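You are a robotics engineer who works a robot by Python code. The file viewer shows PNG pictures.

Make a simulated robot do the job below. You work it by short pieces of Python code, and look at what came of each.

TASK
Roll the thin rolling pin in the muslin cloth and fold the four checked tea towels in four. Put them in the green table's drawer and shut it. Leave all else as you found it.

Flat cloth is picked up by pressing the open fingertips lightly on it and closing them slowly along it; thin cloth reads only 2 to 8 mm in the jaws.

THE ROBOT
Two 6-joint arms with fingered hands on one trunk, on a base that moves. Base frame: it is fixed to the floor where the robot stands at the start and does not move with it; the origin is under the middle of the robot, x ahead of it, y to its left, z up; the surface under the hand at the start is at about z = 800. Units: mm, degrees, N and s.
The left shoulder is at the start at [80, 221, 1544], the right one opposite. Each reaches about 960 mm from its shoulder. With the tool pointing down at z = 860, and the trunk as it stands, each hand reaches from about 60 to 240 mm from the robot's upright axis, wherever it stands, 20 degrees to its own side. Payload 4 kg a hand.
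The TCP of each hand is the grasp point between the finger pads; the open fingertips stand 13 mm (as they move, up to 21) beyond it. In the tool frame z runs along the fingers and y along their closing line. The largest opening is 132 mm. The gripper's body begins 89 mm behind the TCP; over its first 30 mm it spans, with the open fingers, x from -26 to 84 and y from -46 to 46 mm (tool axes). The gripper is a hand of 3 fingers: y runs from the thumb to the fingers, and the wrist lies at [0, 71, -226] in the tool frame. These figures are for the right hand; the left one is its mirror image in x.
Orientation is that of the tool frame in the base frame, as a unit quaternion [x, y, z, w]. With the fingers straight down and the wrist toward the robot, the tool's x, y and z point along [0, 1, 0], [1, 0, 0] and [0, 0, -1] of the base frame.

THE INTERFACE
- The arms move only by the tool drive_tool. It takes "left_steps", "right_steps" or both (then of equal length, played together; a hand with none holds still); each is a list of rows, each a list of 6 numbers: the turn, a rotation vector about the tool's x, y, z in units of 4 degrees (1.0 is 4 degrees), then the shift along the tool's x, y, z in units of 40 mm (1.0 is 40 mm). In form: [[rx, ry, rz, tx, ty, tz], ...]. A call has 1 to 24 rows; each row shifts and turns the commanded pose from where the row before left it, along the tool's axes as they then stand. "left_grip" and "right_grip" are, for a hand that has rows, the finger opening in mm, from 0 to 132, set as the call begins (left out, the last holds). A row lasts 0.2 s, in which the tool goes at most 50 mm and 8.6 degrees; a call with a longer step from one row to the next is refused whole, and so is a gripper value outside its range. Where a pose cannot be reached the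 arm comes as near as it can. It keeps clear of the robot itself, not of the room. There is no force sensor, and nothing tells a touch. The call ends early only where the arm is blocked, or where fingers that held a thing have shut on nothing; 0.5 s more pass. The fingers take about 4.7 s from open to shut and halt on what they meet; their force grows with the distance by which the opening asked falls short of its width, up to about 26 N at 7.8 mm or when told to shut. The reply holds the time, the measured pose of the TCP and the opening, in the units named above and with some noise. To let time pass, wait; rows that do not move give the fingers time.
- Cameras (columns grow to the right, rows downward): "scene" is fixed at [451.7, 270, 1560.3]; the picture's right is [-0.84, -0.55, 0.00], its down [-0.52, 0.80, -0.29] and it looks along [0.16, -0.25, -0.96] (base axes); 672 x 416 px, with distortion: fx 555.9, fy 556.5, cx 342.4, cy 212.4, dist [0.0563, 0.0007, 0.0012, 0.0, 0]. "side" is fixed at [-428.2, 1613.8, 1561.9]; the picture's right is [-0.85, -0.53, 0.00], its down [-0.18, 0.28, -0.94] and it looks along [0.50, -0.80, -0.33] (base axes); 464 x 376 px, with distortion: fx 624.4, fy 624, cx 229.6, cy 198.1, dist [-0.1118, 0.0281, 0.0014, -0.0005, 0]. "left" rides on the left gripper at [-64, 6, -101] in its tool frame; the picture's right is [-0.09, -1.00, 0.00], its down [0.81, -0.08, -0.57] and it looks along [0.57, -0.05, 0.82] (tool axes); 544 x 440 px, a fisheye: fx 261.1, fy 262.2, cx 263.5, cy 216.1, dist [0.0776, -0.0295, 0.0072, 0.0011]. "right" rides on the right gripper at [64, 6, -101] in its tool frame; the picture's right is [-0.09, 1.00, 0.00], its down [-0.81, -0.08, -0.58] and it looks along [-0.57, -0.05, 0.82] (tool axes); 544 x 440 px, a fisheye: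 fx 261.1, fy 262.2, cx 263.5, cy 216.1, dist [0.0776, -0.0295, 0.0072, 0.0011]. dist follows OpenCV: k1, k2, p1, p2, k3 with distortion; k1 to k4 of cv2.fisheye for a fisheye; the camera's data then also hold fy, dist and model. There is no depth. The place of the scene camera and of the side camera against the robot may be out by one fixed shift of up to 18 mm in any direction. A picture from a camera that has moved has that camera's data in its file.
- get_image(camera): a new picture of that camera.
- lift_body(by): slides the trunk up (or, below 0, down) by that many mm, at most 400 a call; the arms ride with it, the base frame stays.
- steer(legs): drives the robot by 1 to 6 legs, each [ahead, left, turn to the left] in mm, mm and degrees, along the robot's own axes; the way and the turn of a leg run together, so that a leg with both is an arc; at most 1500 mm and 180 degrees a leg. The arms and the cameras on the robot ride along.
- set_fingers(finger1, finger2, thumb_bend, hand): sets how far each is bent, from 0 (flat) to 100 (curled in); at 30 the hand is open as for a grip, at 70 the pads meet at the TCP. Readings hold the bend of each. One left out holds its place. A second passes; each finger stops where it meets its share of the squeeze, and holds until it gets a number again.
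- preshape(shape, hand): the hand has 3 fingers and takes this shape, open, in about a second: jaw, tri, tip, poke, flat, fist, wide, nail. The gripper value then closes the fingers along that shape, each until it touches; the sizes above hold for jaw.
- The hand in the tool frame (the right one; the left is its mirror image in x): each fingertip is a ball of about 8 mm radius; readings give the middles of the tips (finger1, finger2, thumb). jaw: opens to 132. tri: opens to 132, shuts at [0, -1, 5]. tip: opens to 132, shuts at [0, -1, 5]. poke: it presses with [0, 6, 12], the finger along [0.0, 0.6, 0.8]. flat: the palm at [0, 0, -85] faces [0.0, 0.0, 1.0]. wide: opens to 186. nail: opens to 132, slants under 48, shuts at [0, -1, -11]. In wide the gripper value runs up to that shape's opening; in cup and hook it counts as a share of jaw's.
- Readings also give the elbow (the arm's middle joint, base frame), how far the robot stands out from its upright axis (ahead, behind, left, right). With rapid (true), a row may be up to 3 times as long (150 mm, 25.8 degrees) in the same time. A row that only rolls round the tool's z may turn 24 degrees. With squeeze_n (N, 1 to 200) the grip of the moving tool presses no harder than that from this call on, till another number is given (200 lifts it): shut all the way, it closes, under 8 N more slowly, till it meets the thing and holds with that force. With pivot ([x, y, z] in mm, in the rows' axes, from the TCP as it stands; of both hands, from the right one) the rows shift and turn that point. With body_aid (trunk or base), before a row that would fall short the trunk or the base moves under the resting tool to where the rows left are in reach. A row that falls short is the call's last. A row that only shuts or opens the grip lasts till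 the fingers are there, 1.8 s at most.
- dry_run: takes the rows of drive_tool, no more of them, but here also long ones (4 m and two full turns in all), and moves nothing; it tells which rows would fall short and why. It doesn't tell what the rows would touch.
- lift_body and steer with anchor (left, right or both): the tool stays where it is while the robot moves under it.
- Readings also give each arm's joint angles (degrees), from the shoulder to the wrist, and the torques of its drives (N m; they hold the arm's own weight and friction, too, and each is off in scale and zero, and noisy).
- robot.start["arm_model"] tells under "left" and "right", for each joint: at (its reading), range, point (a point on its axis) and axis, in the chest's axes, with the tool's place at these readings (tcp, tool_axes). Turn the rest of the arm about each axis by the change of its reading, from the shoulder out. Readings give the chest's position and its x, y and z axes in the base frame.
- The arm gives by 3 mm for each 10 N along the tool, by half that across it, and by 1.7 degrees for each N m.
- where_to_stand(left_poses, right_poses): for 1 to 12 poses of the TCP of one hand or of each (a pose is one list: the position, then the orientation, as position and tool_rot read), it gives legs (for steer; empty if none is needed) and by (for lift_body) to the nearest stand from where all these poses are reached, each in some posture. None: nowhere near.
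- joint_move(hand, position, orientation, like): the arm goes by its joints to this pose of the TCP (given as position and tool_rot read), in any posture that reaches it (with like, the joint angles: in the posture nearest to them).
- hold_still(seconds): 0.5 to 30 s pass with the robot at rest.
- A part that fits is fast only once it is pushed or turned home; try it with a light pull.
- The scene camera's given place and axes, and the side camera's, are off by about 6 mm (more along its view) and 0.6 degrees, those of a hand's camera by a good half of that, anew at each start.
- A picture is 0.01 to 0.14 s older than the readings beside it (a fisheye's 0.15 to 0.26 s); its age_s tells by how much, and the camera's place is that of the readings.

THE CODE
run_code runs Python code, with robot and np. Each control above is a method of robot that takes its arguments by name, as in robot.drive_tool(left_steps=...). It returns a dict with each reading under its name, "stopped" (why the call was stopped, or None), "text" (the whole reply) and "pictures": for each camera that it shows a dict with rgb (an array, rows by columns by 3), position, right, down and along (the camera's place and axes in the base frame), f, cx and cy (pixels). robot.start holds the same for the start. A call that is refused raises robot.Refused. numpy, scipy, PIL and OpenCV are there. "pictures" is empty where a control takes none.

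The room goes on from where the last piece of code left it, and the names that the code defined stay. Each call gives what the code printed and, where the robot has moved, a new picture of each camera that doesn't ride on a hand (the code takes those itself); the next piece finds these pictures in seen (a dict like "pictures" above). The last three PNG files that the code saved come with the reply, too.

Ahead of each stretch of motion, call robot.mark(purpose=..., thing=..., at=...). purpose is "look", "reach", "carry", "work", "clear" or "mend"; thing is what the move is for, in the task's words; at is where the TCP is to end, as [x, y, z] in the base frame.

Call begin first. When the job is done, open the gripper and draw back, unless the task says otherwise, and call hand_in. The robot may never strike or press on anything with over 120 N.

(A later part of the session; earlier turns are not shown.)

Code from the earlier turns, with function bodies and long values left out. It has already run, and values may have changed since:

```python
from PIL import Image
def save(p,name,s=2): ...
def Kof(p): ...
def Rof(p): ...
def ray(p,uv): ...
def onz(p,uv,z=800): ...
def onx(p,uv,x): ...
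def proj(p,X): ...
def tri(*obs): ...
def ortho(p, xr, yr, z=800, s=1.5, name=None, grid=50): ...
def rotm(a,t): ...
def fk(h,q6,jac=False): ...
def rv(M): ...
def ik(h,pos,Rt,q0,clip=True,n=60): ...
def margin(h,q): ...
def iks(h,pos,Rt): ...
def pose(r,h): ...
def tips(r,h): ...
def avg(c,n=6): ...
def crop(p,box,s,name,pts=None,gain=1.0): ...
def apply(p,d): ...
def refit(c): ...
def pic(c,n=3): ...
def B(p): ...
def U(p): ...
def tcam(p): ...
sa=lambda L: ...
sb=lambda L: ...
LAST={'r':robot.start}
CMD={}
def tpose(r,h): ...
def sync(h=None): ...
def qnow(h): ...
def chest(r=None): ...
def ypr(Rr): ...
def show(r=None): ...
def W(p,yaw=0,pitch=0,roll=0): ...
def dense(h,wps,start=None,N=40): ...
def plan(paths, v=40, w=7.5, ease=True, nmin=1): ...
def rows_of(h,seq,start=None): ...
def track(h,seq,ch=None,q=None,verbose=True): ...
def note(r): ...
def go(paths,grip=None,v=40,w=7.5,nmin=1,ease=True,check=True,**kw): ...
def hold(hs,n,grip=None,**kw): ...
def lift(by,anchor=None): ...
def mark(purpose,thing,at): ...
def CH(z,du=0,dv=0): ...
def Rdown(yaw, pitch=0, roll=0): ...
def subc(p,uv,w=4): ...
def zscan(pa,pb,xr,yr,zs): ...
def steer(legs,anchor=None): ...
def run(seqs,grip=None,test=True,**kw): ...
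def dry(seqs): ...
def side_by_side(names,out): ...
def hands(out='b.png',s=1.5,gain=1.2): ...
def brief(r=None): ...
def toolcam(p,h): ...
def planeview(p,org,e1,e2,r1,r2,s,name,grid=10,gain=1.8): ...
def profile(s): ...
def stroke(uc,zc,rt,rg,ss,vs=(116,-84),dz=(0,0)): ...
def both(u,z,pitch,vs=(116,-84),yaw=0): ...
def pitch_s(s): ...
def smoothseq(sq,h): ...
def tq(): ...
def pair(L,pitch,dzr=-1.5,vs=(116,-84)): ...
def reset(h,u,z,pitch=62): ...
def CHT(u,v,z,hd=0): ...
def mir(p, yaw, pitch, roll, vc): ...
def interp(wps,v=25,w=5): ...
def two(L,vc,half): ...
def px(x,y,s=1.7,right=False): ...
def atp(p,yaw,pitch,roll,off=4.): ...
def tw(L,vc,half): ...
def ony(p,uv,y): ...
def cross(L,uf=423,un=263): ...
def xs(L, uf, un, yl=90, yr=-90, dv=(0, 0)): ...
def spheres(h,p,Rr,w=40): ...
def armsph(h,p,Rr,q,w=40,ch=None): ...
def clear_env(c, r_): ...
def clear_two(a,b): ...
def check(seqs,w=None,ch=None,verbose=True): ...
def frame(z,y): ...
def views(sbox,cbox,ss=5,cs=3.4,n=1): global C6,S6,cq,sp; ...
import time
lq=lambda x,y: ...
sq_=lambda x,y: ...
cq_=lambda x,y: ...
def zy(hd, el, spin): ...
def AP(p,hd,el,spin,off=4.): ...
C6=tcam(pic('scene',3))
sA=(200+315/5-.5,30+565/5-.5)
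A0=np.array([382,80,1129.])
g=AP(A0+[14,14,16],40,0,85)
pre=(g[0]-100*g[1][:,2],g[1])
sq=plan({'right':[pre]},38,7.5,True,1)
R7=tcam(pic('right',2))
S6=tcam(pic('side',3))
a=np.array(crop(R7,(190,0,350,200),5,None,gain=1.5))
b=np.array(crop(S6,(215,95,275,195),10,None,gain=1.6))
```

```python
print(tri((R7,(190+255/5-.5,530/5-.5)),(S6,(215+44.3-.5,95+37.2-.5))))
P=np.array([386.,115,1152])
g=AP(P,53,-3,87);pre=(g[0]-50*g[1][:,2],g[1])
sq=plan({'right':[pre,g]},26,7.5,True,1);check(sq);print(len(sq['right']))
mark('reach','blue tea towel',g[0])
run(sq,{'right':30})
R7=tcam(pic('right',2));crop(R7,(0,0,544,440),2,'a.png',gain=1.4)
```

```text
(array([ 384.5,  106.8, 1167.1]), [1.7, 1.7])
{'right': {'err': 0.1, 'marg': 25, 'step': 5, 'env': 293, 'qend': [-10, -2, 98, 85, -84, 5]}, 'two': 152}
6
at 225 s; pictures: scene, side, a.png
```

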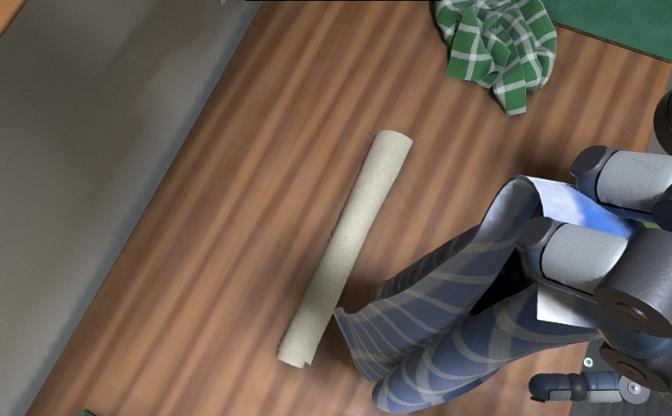

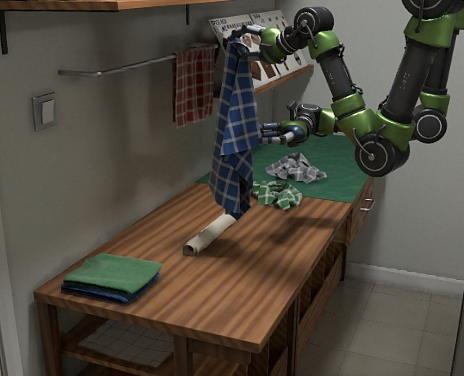

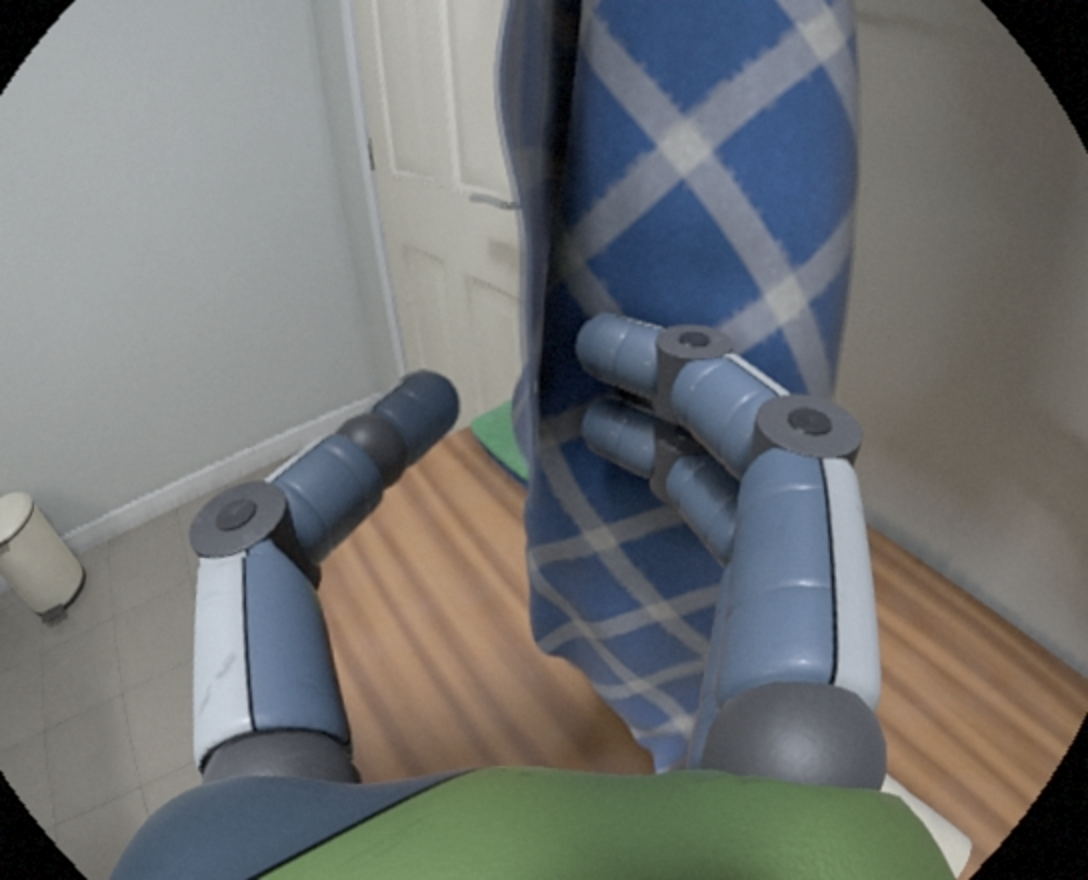

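```python
S6=tcam(pic('side',4))
a=np.array(crop(R7,(210,130,330,270),6,None,gain=1.6));b=np.array(crop(S6,(230,100,300,170),12,None,gain=1.6))
Image.fromarray(np.concatenate([a,b],1)).save('c.png')
p,Rr=tpose(LAST['r'],'right');T=p+np.array(LAST['r']['right_fingertips'])@Rr.T
print(T,(proj(S6,T)-[230,100]+.5)*12+[720,0])
```

```text
[[ 405.4  105.2 1164.1]
 [ 406.1  102.3 1140.4]
 [ 368.1  130.6 1149.9]] [[ 984.   382. ]
 [ 983.6  480.4]
 [1101.6  484.8]]
at 225 s; pictures: c.png
```

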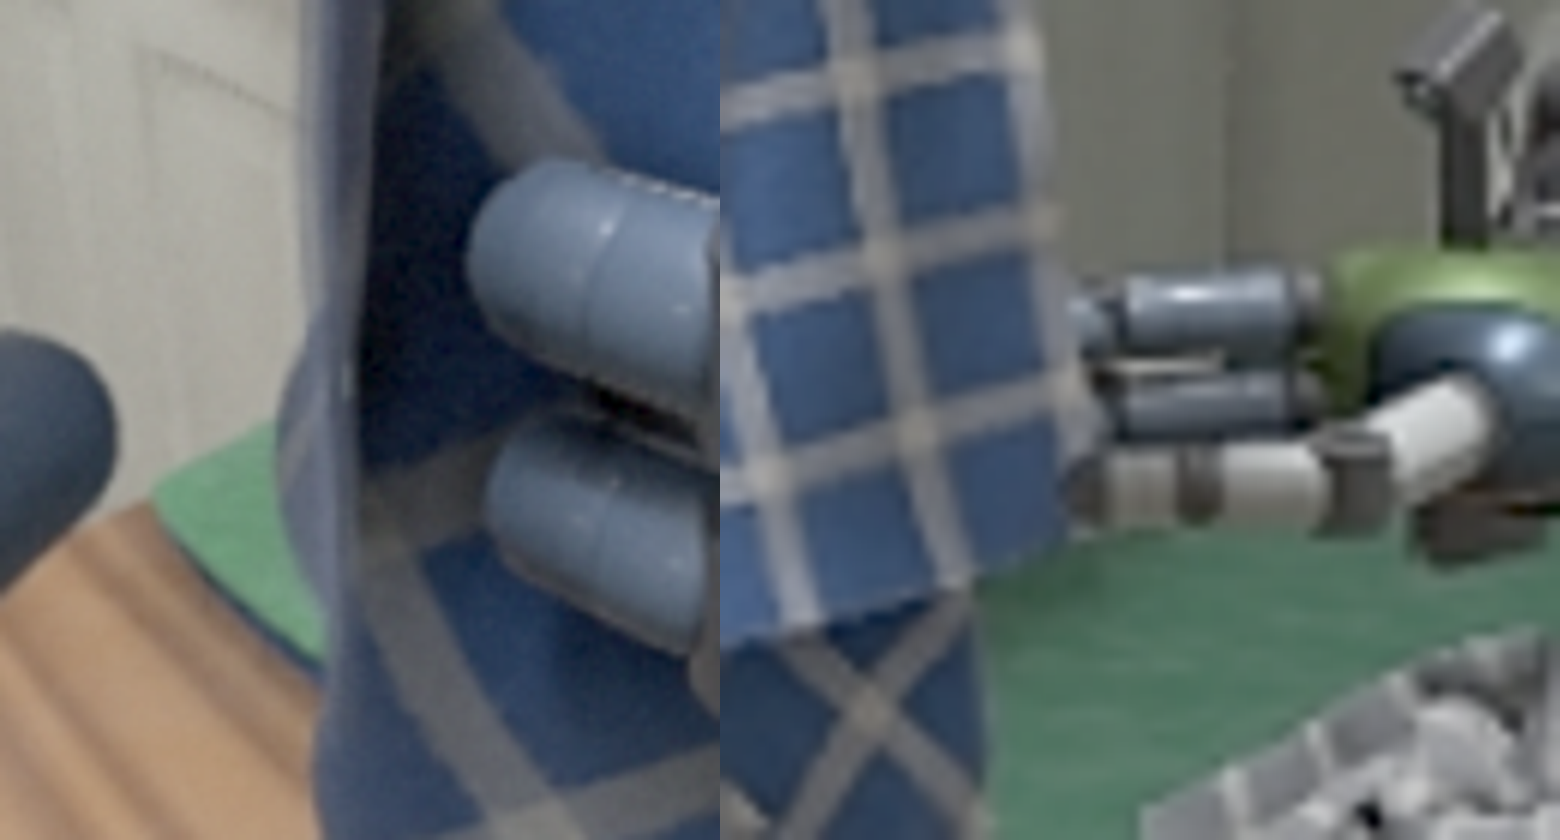

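```python
g2=(CMD['right'][0]+7*CMD['right'][1][:,2],CMD['right'][1])
run({'right':[g2]*7},{'right':0})
show()
R7=tcam(pic('right',2));S6=tcam(pic('side',3))
a=np.array(crop(R7,(150,60,400,340),3,None,gain=1.6));b=np.array(crop(S6,(230,100,300,170),12,None,gain=1.6))
Image.fromarray(np.concatenate([a,b],1)).save('c.png')
```

```text
L pos [ 447.2  126.9 1410.4] err [1.1 0.9 0.7] aerr [-0.2 -0.  -0.1] w 0.0 q [-16.   8. 143.  -1. -97.   1.] tips [[-11.6, 4.4, 4.8], [13.0, 3.1, 5.3], [-0.8, -4.7, 4.5]]
R pos [ 389.6  117.9 1151.1] err [ 1.8  0.5 -0.7] aerr [ 0.  -0.4 -0.1] w 0.0 q [-11.  -2.  97.  85. -83.   5.] tips [[12.0, 4.8, 6.3], [-12.0, 4.9, 5.7], [-0.1, -4.2, 4.2]]
t 227.3 chest [-132.2   47.5 1549.7] base [-140.5, 23.6, 9.8] stopped None
at 229 s; pictures: scene, side, c.png
```

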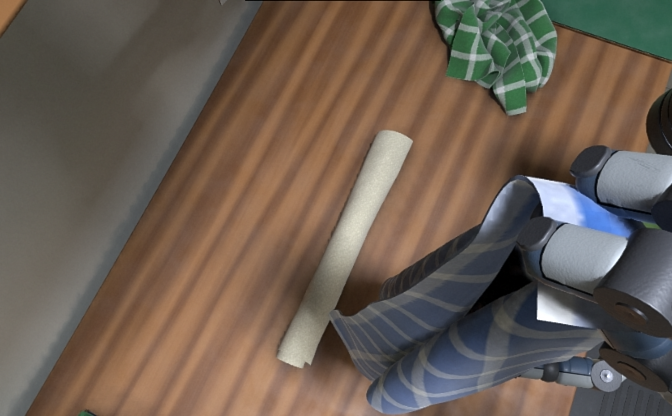

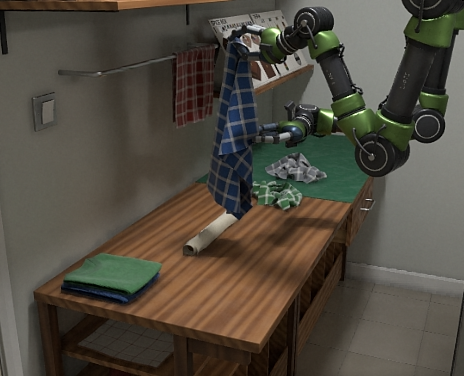

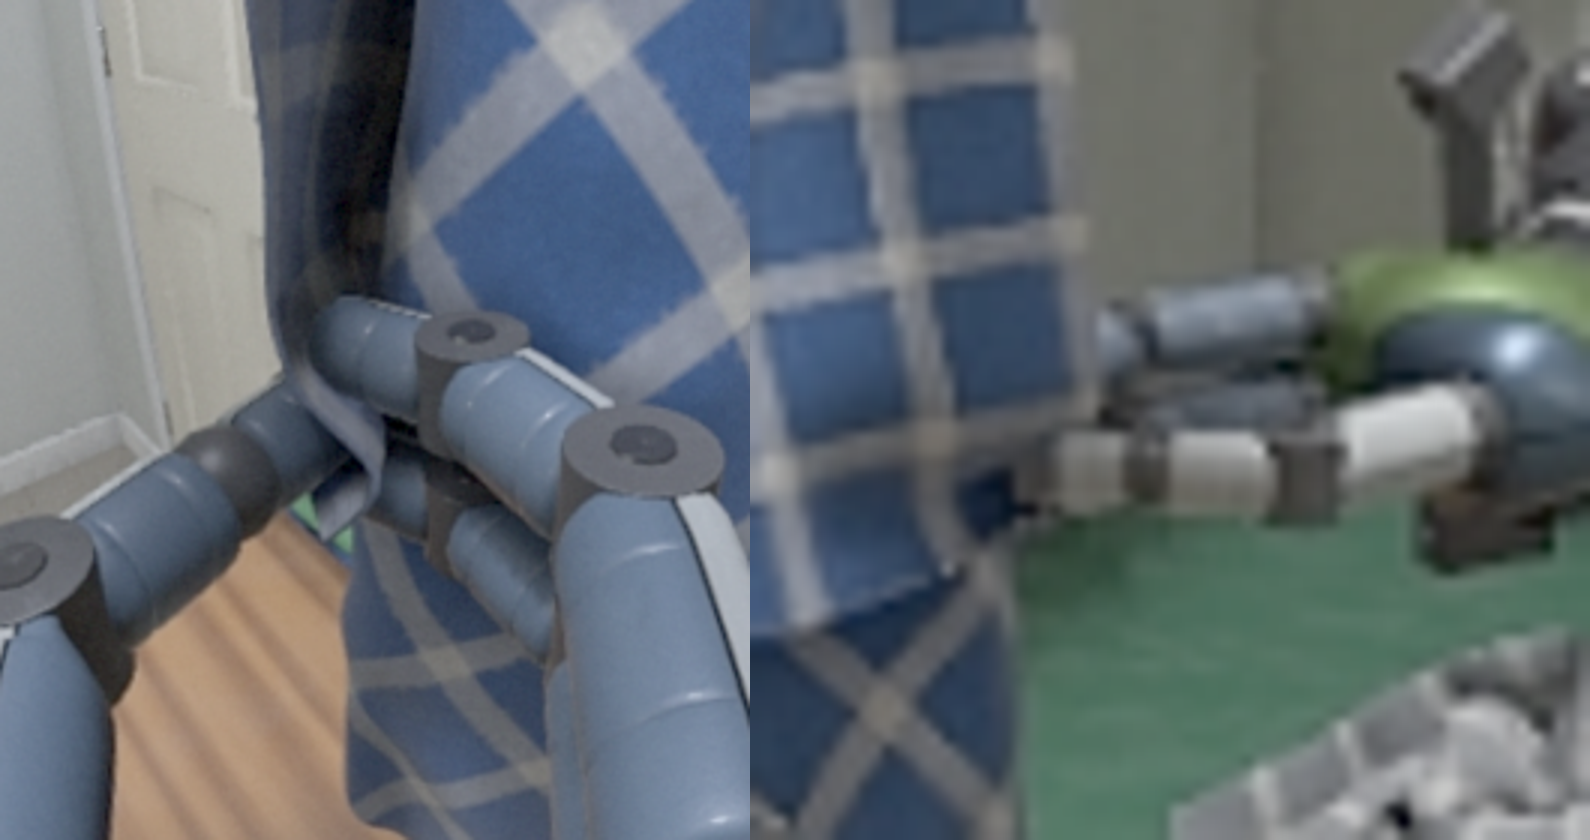

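```python
pr=[AP((385,40,1190),40,0,55),AP((410,-50,1270),28,0,22),AP((435,-84,1325),20,3,0)]
pl=[AP((448,140,1395),-12,4,0),AP((442,165,1355),-6,3,0),AP((435,178,1325),0,3,0)]
sq=plan({'left':pl,'right':pr},30,7.5,True,1);check(sq,{'left':0,'right':0});print(len(sq['left']))
print([round(np.linalg.norm(a[0]-b[0])) for a,b in zip(sq['left'],sq['right'])])
mark('work','blue tea towel',pr[-1][0])
run(sq)
time.sleep(1.5)
show()
L7,R7=hands()
views((170,10,370,250),(272,0,672,416),ss=4,cs=2.3)
```

```text
{'left': {'err': 0.2, 'marg': 5, 'step': 2, 'env': 116, 'qend': [-19, -5, 139, -15, -83, 14]}, 'right': {'err': 0.3, 'marg': 7, 'step': 7, 'env': 182, 'qend': [-2, -6, 140, 14, -83, -13]}, 'two': 131}
14
[262, 257, 250, 244, 238, 233, 229, 228, 230, 236, 243, 252, 259, 263]
L pos [ 431.5  178.5 1325.3] err [0.5 0.5 0.5] aerr [-0.2  0.3 -0.2] w 0.0 q [-19.  -6. 140. -15. -84.  14.] tips [[-11.8, 4.2, 6.6], [11.7, 1.8, 5.3], [-0.8, -4.7, 4.5]]
R pos [ 432.6  -83.3 1324.7] err [ 1.4  2.1 -0.1] aerr [ 0.   0.2 -0. ] w 0.0 q [ -2.  -6. 140.  14. -83. -12.] tips [[12.0, 2.5, 4.7], [-12.0, 4.9, 5.7], [-0.2, -2.5, 3.8]]
t 232.7 chest [-132.9   47.3 1549.7] base [-140.5, 23.6, 9.8] stopped None
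at 236 s; pictures: scene, side, b.png, c.png
```

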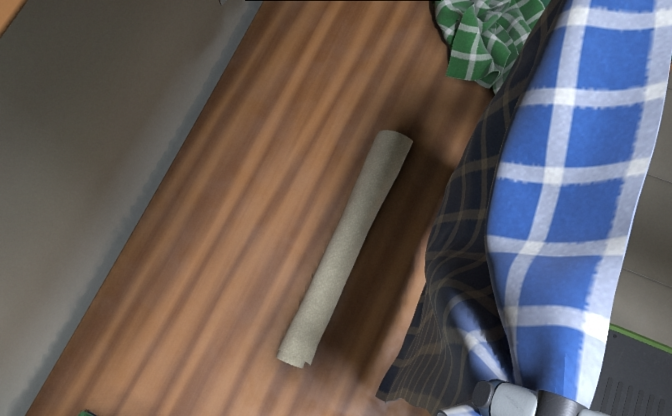

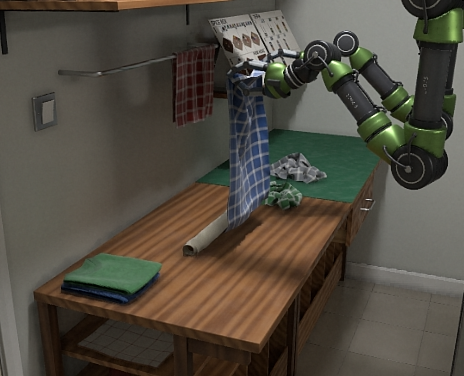

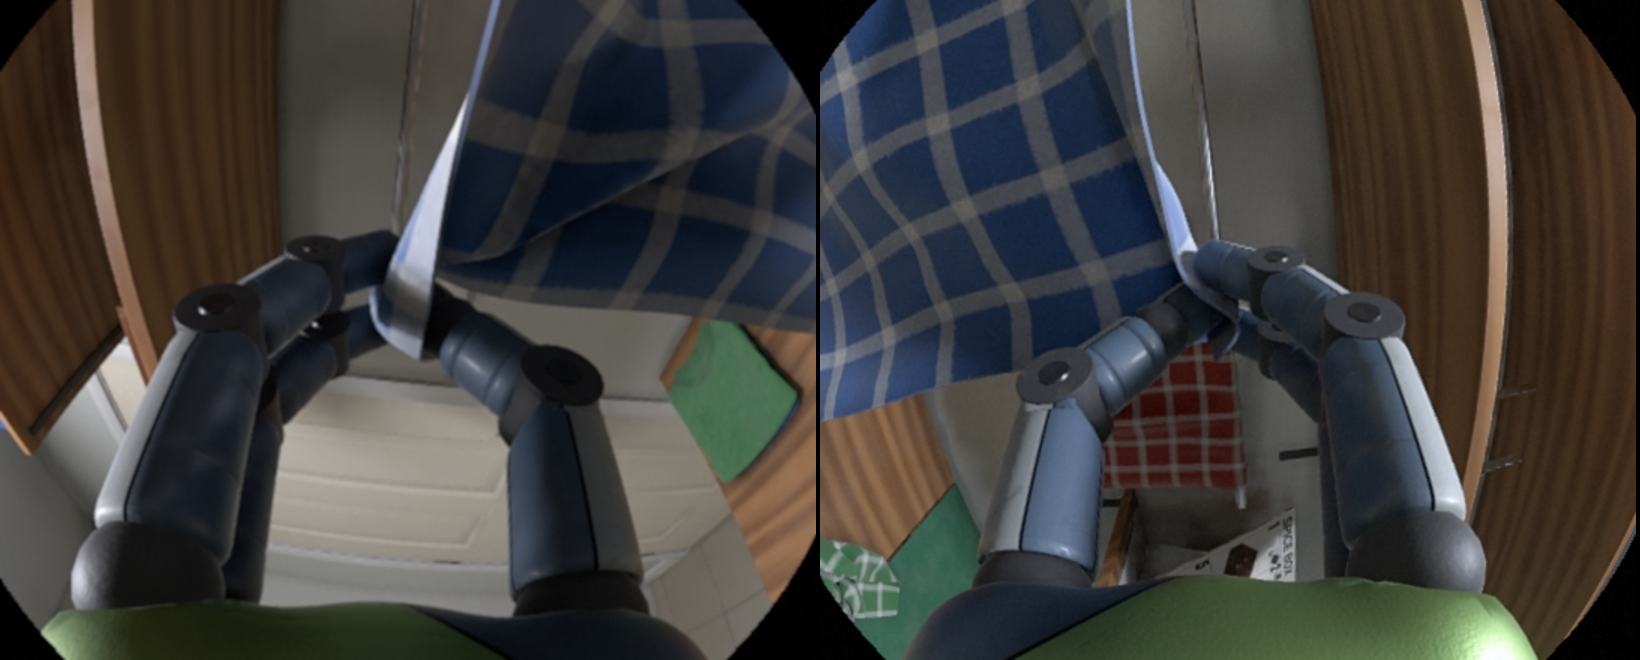

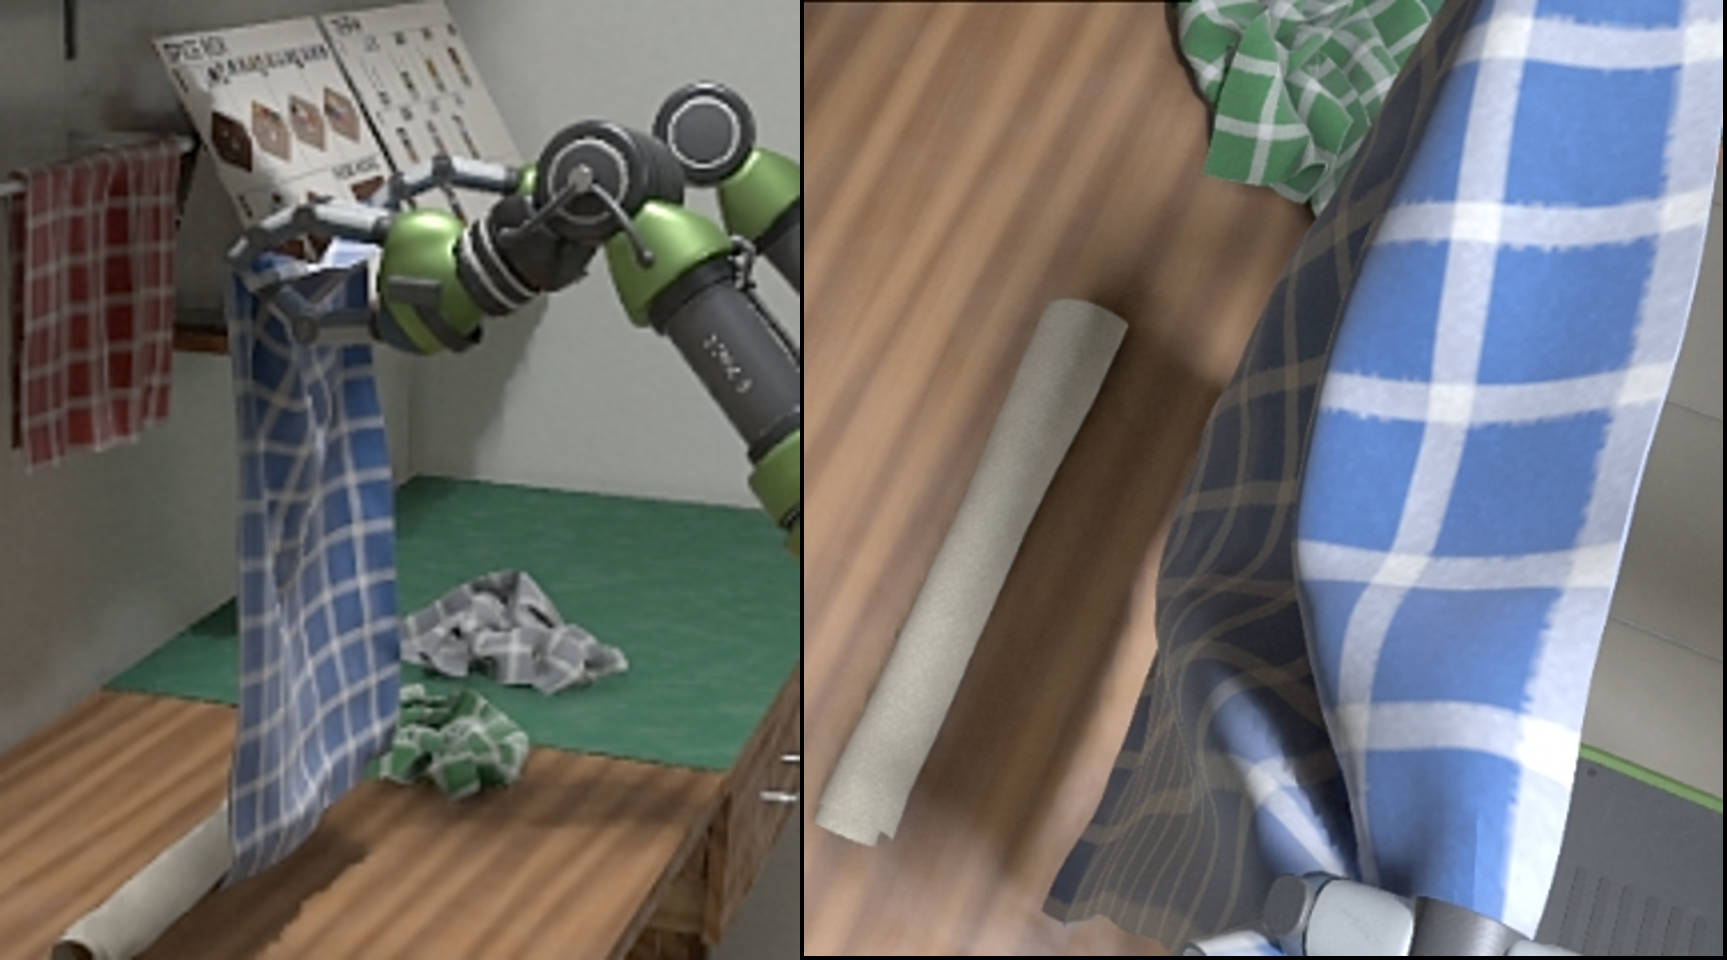

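```python
ch=CHT(-386,-60,1440)
def two(L,vc,half):
    # L: (u,z,heading_in,elev) ; left hand less turned in
    return {'left':[AP((u+du,vc+half,z),-hl,el,0) for u,z,hl,hr,el,du in L],'right':[AP((u,vc-half,z),hr,el,0) for u,z,hl,hr,el,du in L]}
Lf=[(185,1215,0,20,3,0),(270,1205,2,18,0,2),(350,1180,3,16,-3,4),(430,1095,4,14,-8,6),(500,1003,5,12,-14,8)]
Lb=[(440,1005,5,12,-19,8),(380,985,5,12,-26,8),(320,935,5,12,-35,8),(285,875,5,12,-43,8),(272,835,5,12,-48,8),(270,821,5,12,-49,8)]
P=two(Lf+Lb,-60,135)
for h in P:
    Qs,E,Wp=track(h,P[h],ch);print([round(margin(h,q)) for q in Qs])
```

```text
left n 11 maxerr 0.2 qmin [-18.  -6.  46. -15. -88.   2.] qmax [ -6.  41. 140.  -0. -51.  13.] maxstep 38.0 end [ -9.  18.  68.  -0. -86.   4.] elbow [-154.  137. 1097.] wrist [ 181.   83. 1041.]
[7, 21, 36, 47, 44, 48, 36, 29, 27, 28, 29]
right n 11 maxerr 0.2 qmin [ -8.  -6.  49.   0. -88. -13.] qmax [ -1.  39. 139.  15. -53.  -4.] maxstep 36.0 end [ -8.  17.  70.   0. -86.  -4.] elbow [-162. -261. 1094.] wrist [ 175. -215. 1041.]
[8, 21, 35, 47, 47, 47, 36, 28, 27, 27, 29]
at 236 s; pictures: none, as the robot has not moved
```

```python
mark('carry','blue tea towel',(182,-190,1215))
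steer([[-252,-107,0]])
lift(-110)
time.sleep(1.5)
show()
L7,R7=hands()
```

```text
L pos [ 180.7   69.8 1216.5] err [-0.6 -0.7  1.9] aerr [-0.  -0.1  0. ] w 0.0 q [-19.  -5. 140. -15. -84.  14.] tips [[-11.8, 4.2, 6.6], [11.7, 1.8, 5.3], [-0.8, -4.7, 4.5]]
R pos [ 181.6 -191.3 1215.2] err [-0.5 -0.   1.5] aerr [-0.  -0.2  0. ] w 0.0 q [ -2.  -6. 140.  14. -83. -12.] tips [[12.0, 2.5, 4.7], [-12.0, 4.9, 5.7], [-0.2, -2.5, 3.8]]
t 240.8 chest [-384.3  -61.  1440. ] base [-371.5, -122.5, 10.1] stopped None
at 241 s; pictures: scene, side, b.png
```

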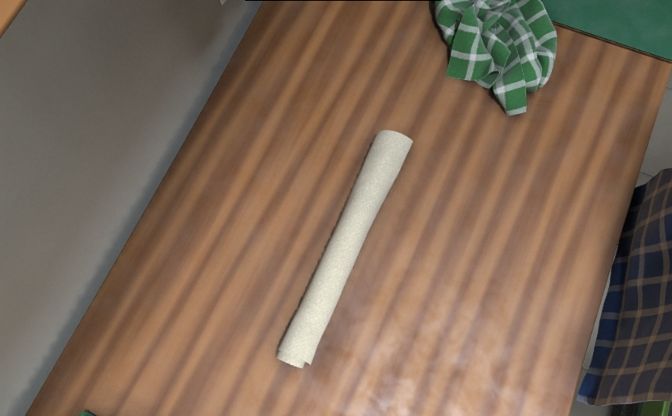

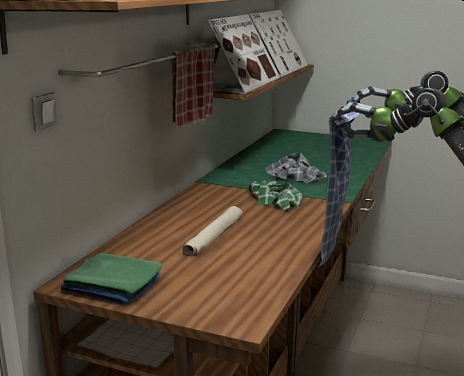

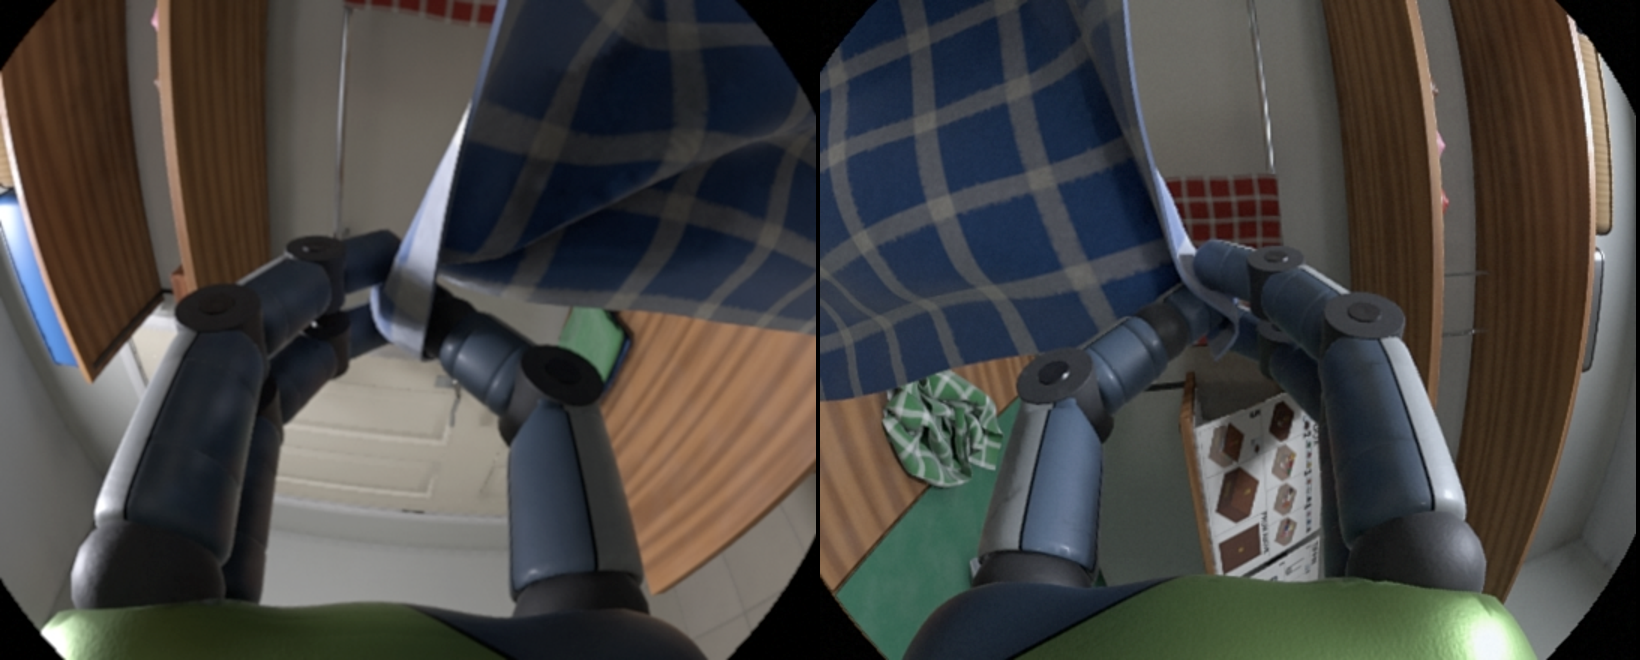

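```python
S6=tcam(pic('side',2));print(ony(S6,(321.5,264),88), ony(S6,(340,228),-215))
P=two([(270,1203,2,18,0,2),(350,1175,3,16,-3,4),(428,1092,4,14,-8,6),(498,1000,5,12,-14,8)],-60,135)
sq=plan(P,32,7.5,True,1);check(sq,{'left':0,'right':0});print(len(sq['left']))
mark('work','blue tea towel',P['right'][-1][0])
run(sq)
L7,R7=hands()
C6=tcam(pic('scene',2));ortho(C6,(180,620),(-330,200),803,2,'a.png')
```

```text
[[194.4  88.  798.6]] [[ 207.8 -215.   791.3]]
{'left': {'err': 0.0, 'marg': 10, 'step': 10, 'env': 154, 'qend': [-6, 41, 45, -1, -50, 2]}, 'right': {'err': 0.0, 'marg': 10, 'step': 9, 'env': 154, 'qend': [-4, 39, 49, 6, -52, -10]}, 'two': 131}
15
at 246 s; pictures: scene, side, b.png, a.png
```

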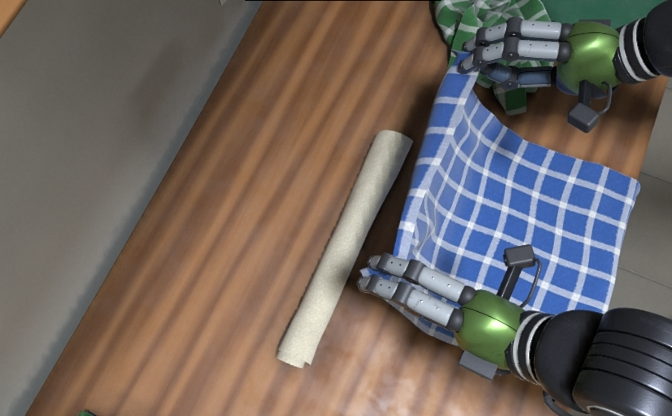

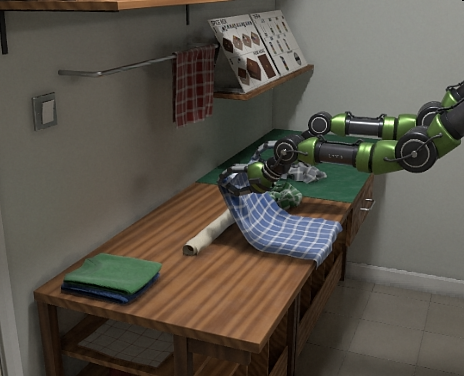

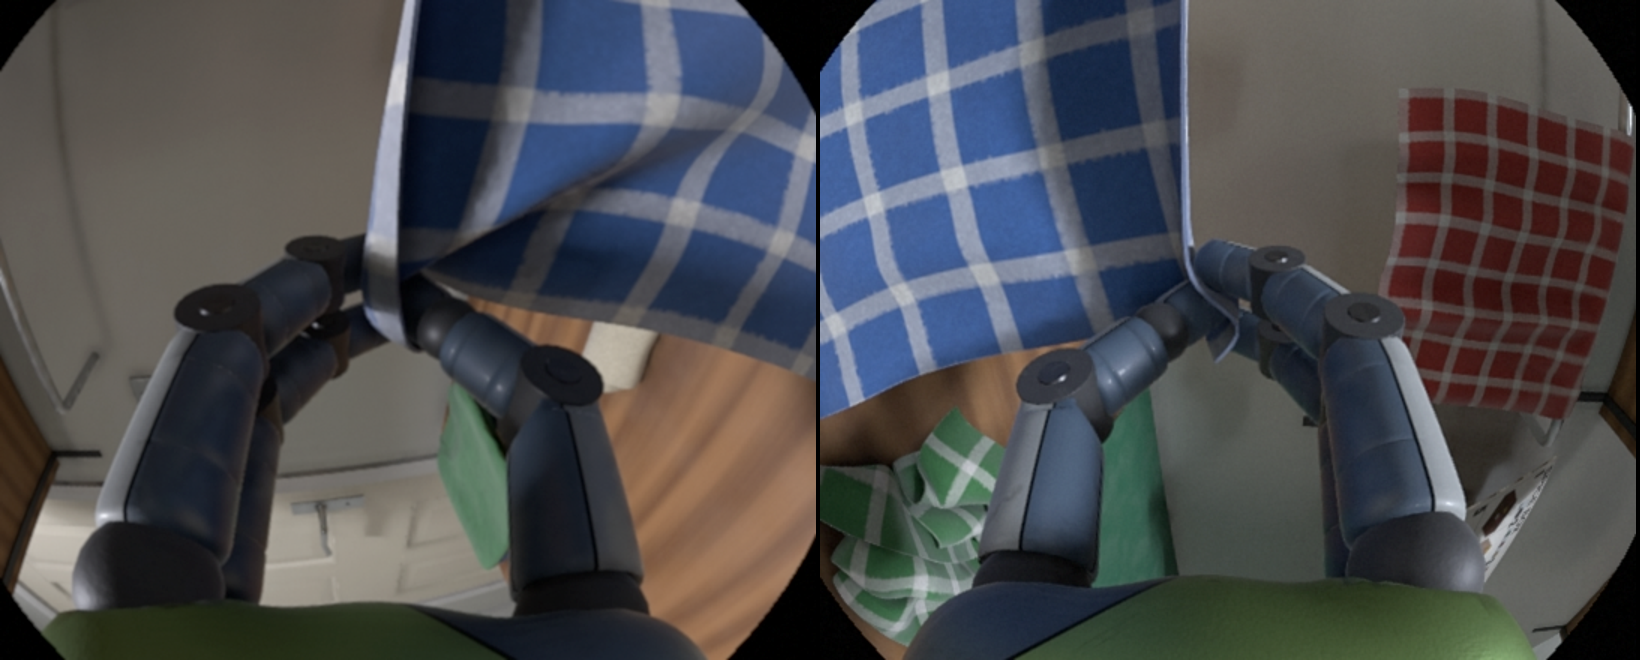

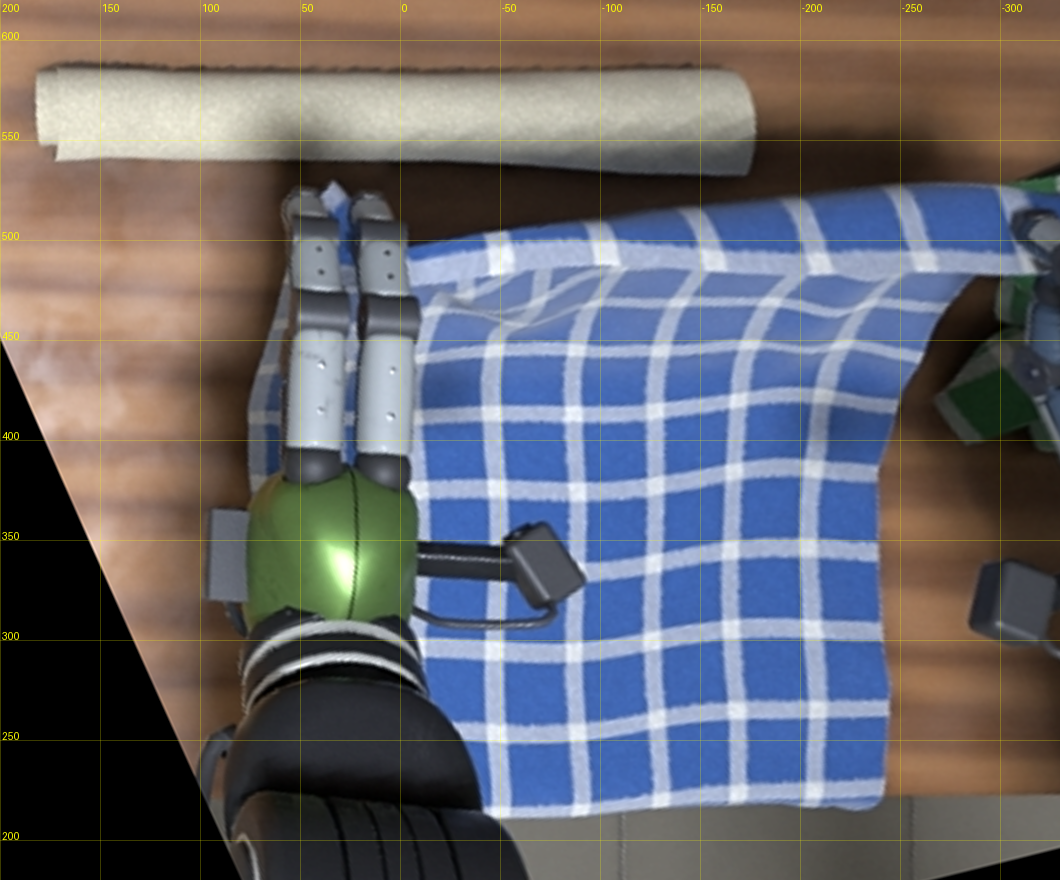

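```python
P=two([(552,992,5,12,-14,8)],-66,134)
sq=plan(P,22,7.5,True,1);check(sq,{'left':0,'right':0});print(len(sq['left']))
mark('work','blue tea towel',P['right'][-1][0])
run(sq)
C6=tcam(pic('scene',2));ortho(C6,(180,620),(-330,200),803,2,'a.png')
S6=tcam(pic('side',3));crop(S6,(200,150,370,290),6,'c.png',gain=1.4)
```

```text
{'left': {'err': 21.5, 'marg': 23, 'step': 16, 'env': 146, 'qend': [-7, 52, 25, -1, -41, 2]}, 'right': {'err': 77.8, 'marg': 9, 'step': 22, 'env': 146, 'qend': [-3, 59, 11, 8, -34, -14]}, 'two': 129}
4
Traceback (most recent call last):
  File "code93", line 4, in <module>
    run(sq)
    ~~~^^^^
  File "code17", line 11, in run
    if bad:raise RuntimeError(str(bad))
           ^^^^^^^^^^^^^^^^^^^^^^^^^^^^
RuntimeError: [('left hand would fall short', 'row 3, 4 (row 3: the arm is stretched; short by 10.0 mm and 0.0 degrees; the last pose is in reach with the trunk moved by -50.0 mm; with body_aid the robot looks for a place from which the rows are in reach)'), ('right hand would fall short', 'row 4 (row 4: the arm is stretched; short by 7.0 mm and 0.0 degrees; the last pose is in reach with the trunk moved by -50.0 mm; with body_aid the robot looks for a place from which the rows are in reach)')]
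at 246 s; pictures: scene, side
```

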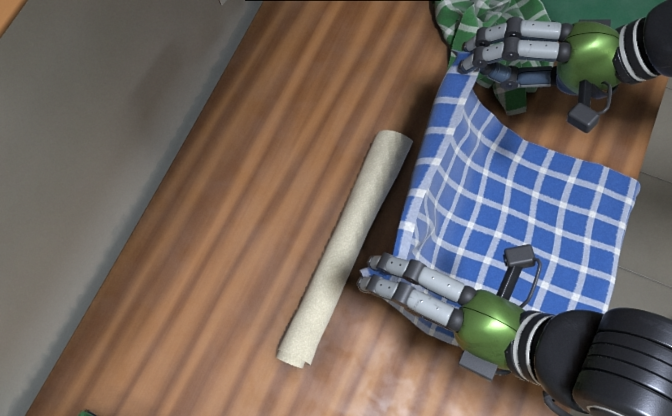

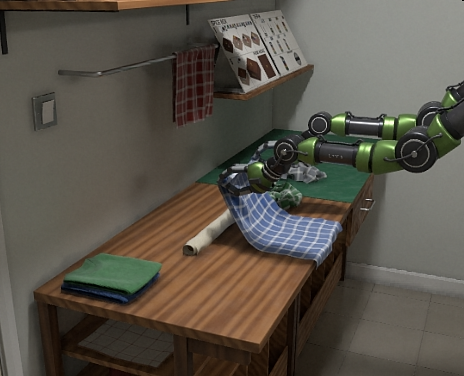

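```python
mark('work','blue tea towel',(548,-202,1000))
steer([[50,-7,0]])
C6=tcam(pic('scene',2));ortho(C6,(180,620),(-330,200),803,2,'a.png')
S6=tcam(pic('side',3));crop(S6,(200,150,370,290),6,'c.png',gain=1.4)
show()
```

```text
L pos [ 549.6   67.9 1002.7] err [0. 0. 0.] aerr [0. 0. 0.] w 0.0 q [ -7.  39.  50.  -1. -52.   2.] tips [[-12.4, 4.6, 5.7], [11.9, 3.3, 6.7], [-0.6, -2.3, 2.6]]
R pos [ 541.9 -203.1 1002.7] err [0. 0. 0.] aerr [0. 0. 0.] w 0.0 q [ -4.  37.  53.   6. -54. -10.] tips [[12.0, 4.0, 6.3], [-12.0, 4.9, 5.7], [-0.3, -2.3, 3.7]]
t 247.9 chest [-333.5  -67.4 1440.1] base [-325.3, -127.2, 9.9] stopped None
at 248 s; pictures: scene, side, a.png, c.png
```

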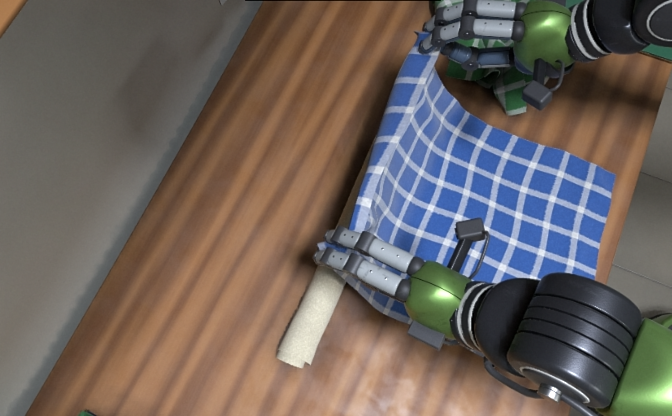

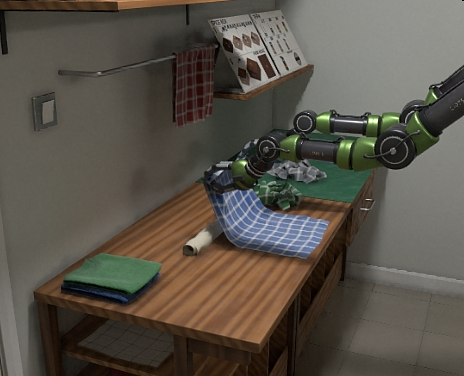

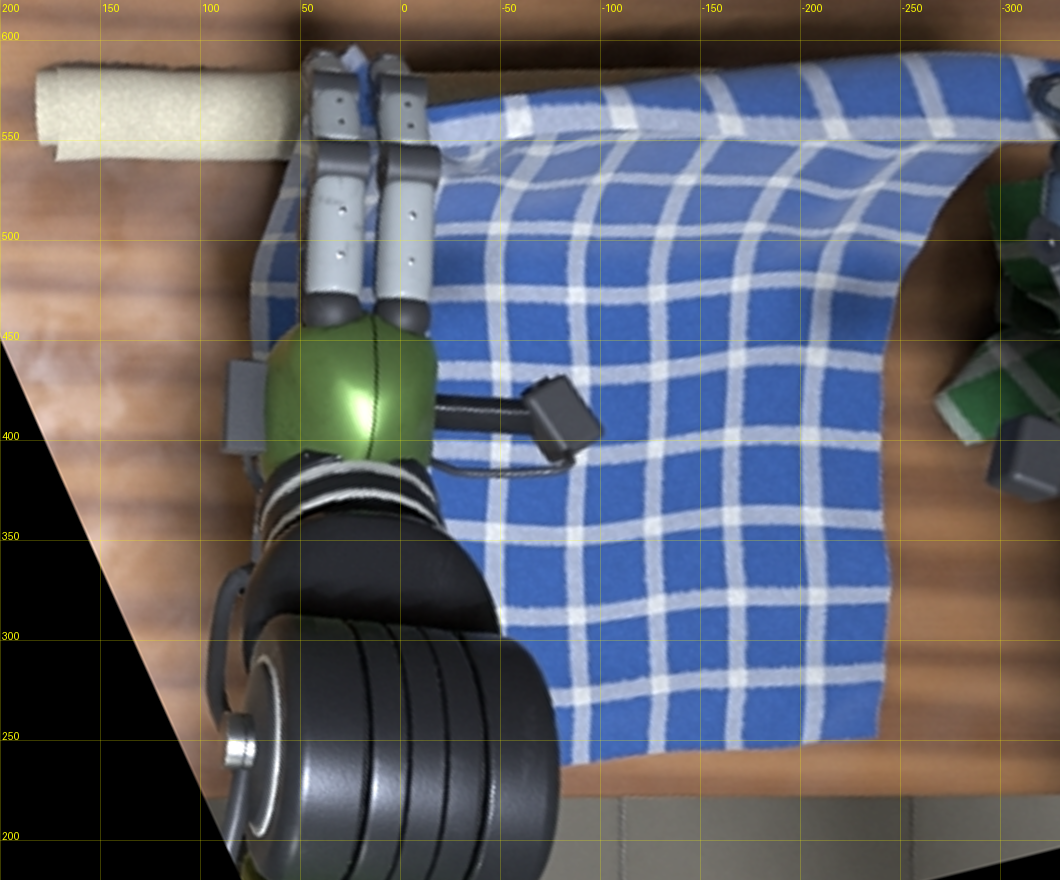

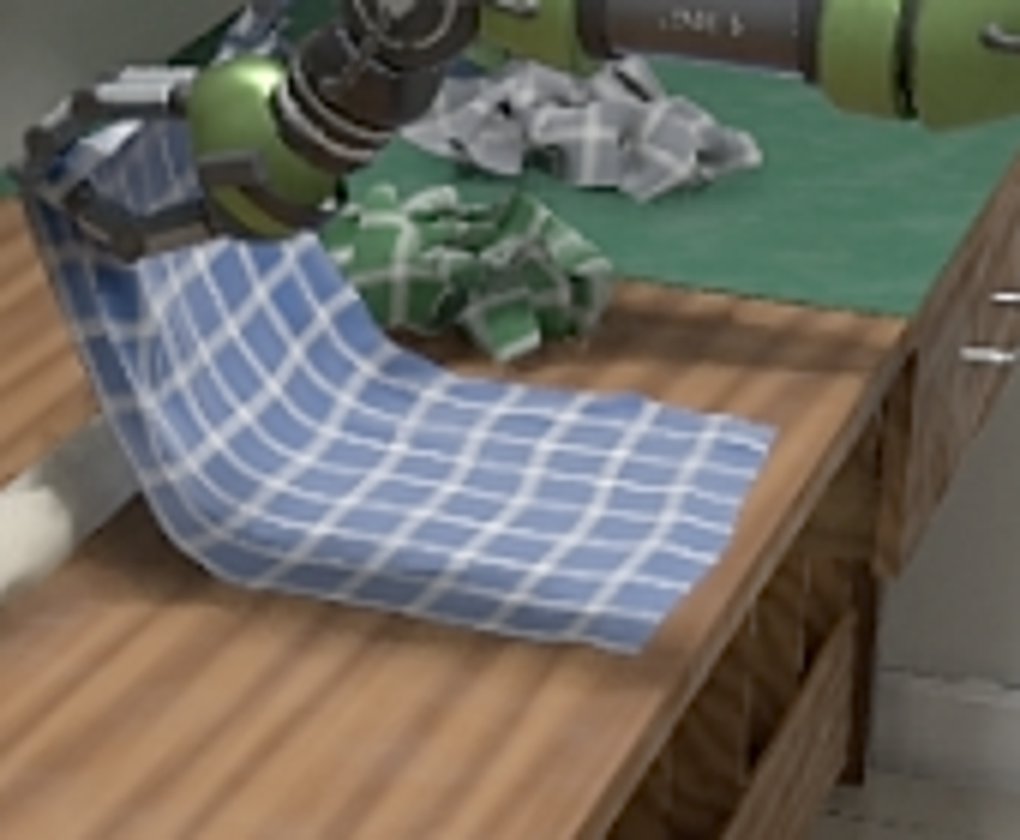

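```python
print(onz(S6,(200+640/6-.5,150+651/6-.5),803),onz(S6,(200+777/6-.5,150+428/6-.5),803))
P=two([(490,1003,5,12,-16,4),(435,1000,5,12,-20,2),(378,978,5,12,-26,0),(322,932,5,12,-35,-2),(287,875,5,12,-43,-3),(273,835,5,12,-48,-4),(271,822,5,12,-49,-4)],-73,136)
sq=plan(P,26,7.5,True,1);check(sq,{'left':0,'right':0});print(len(sq['left']))
mark('work','blue tea towel',P['right'][-1][0])
run(sq)
brief()
L7,R7=hands()
C6=tcam(pic('scene',2));ortho(C6,(180,620),(-330,200),803,2,'a.png')
S6=tcam(pic('side',3));crop(S6,(200,150,370,290),6,'c.png',gain=1.4)
```

```text
[[242.8  75.1 803. ]] [[ 249.7 -233.9  803. ]]
{'left': {'err': 0.1, 'marg': 24, 'step': 9, 'env': 7, 'qend': [-11, 9, 82, 0, -90, 6]}, 'right': {'err': 0.3, 'marg': 24, 'step': 8, 'env': 7, 'qend': [-8, 9, 82, 0, -90, -4]}, 'two': 121}
16
L cmd z 825.0 err [ 1.1 -0.4 -0.8] aerr [-0.1 -0.  -0.1] w 0.0 tipz [822.9 821.3 820.7] tq [10.79, 4.44, 0.22]
R cmd z 825.0 err [ 0.3 -0.1  0.2] aerr [-0.  -0.2 -0.1] w 0.0 tipz [824.1 824.2 822.2] tq [11.46, 5.93, 0.2]
at 253 s; pictures: scene, side, b.png, a.png, c.png
```

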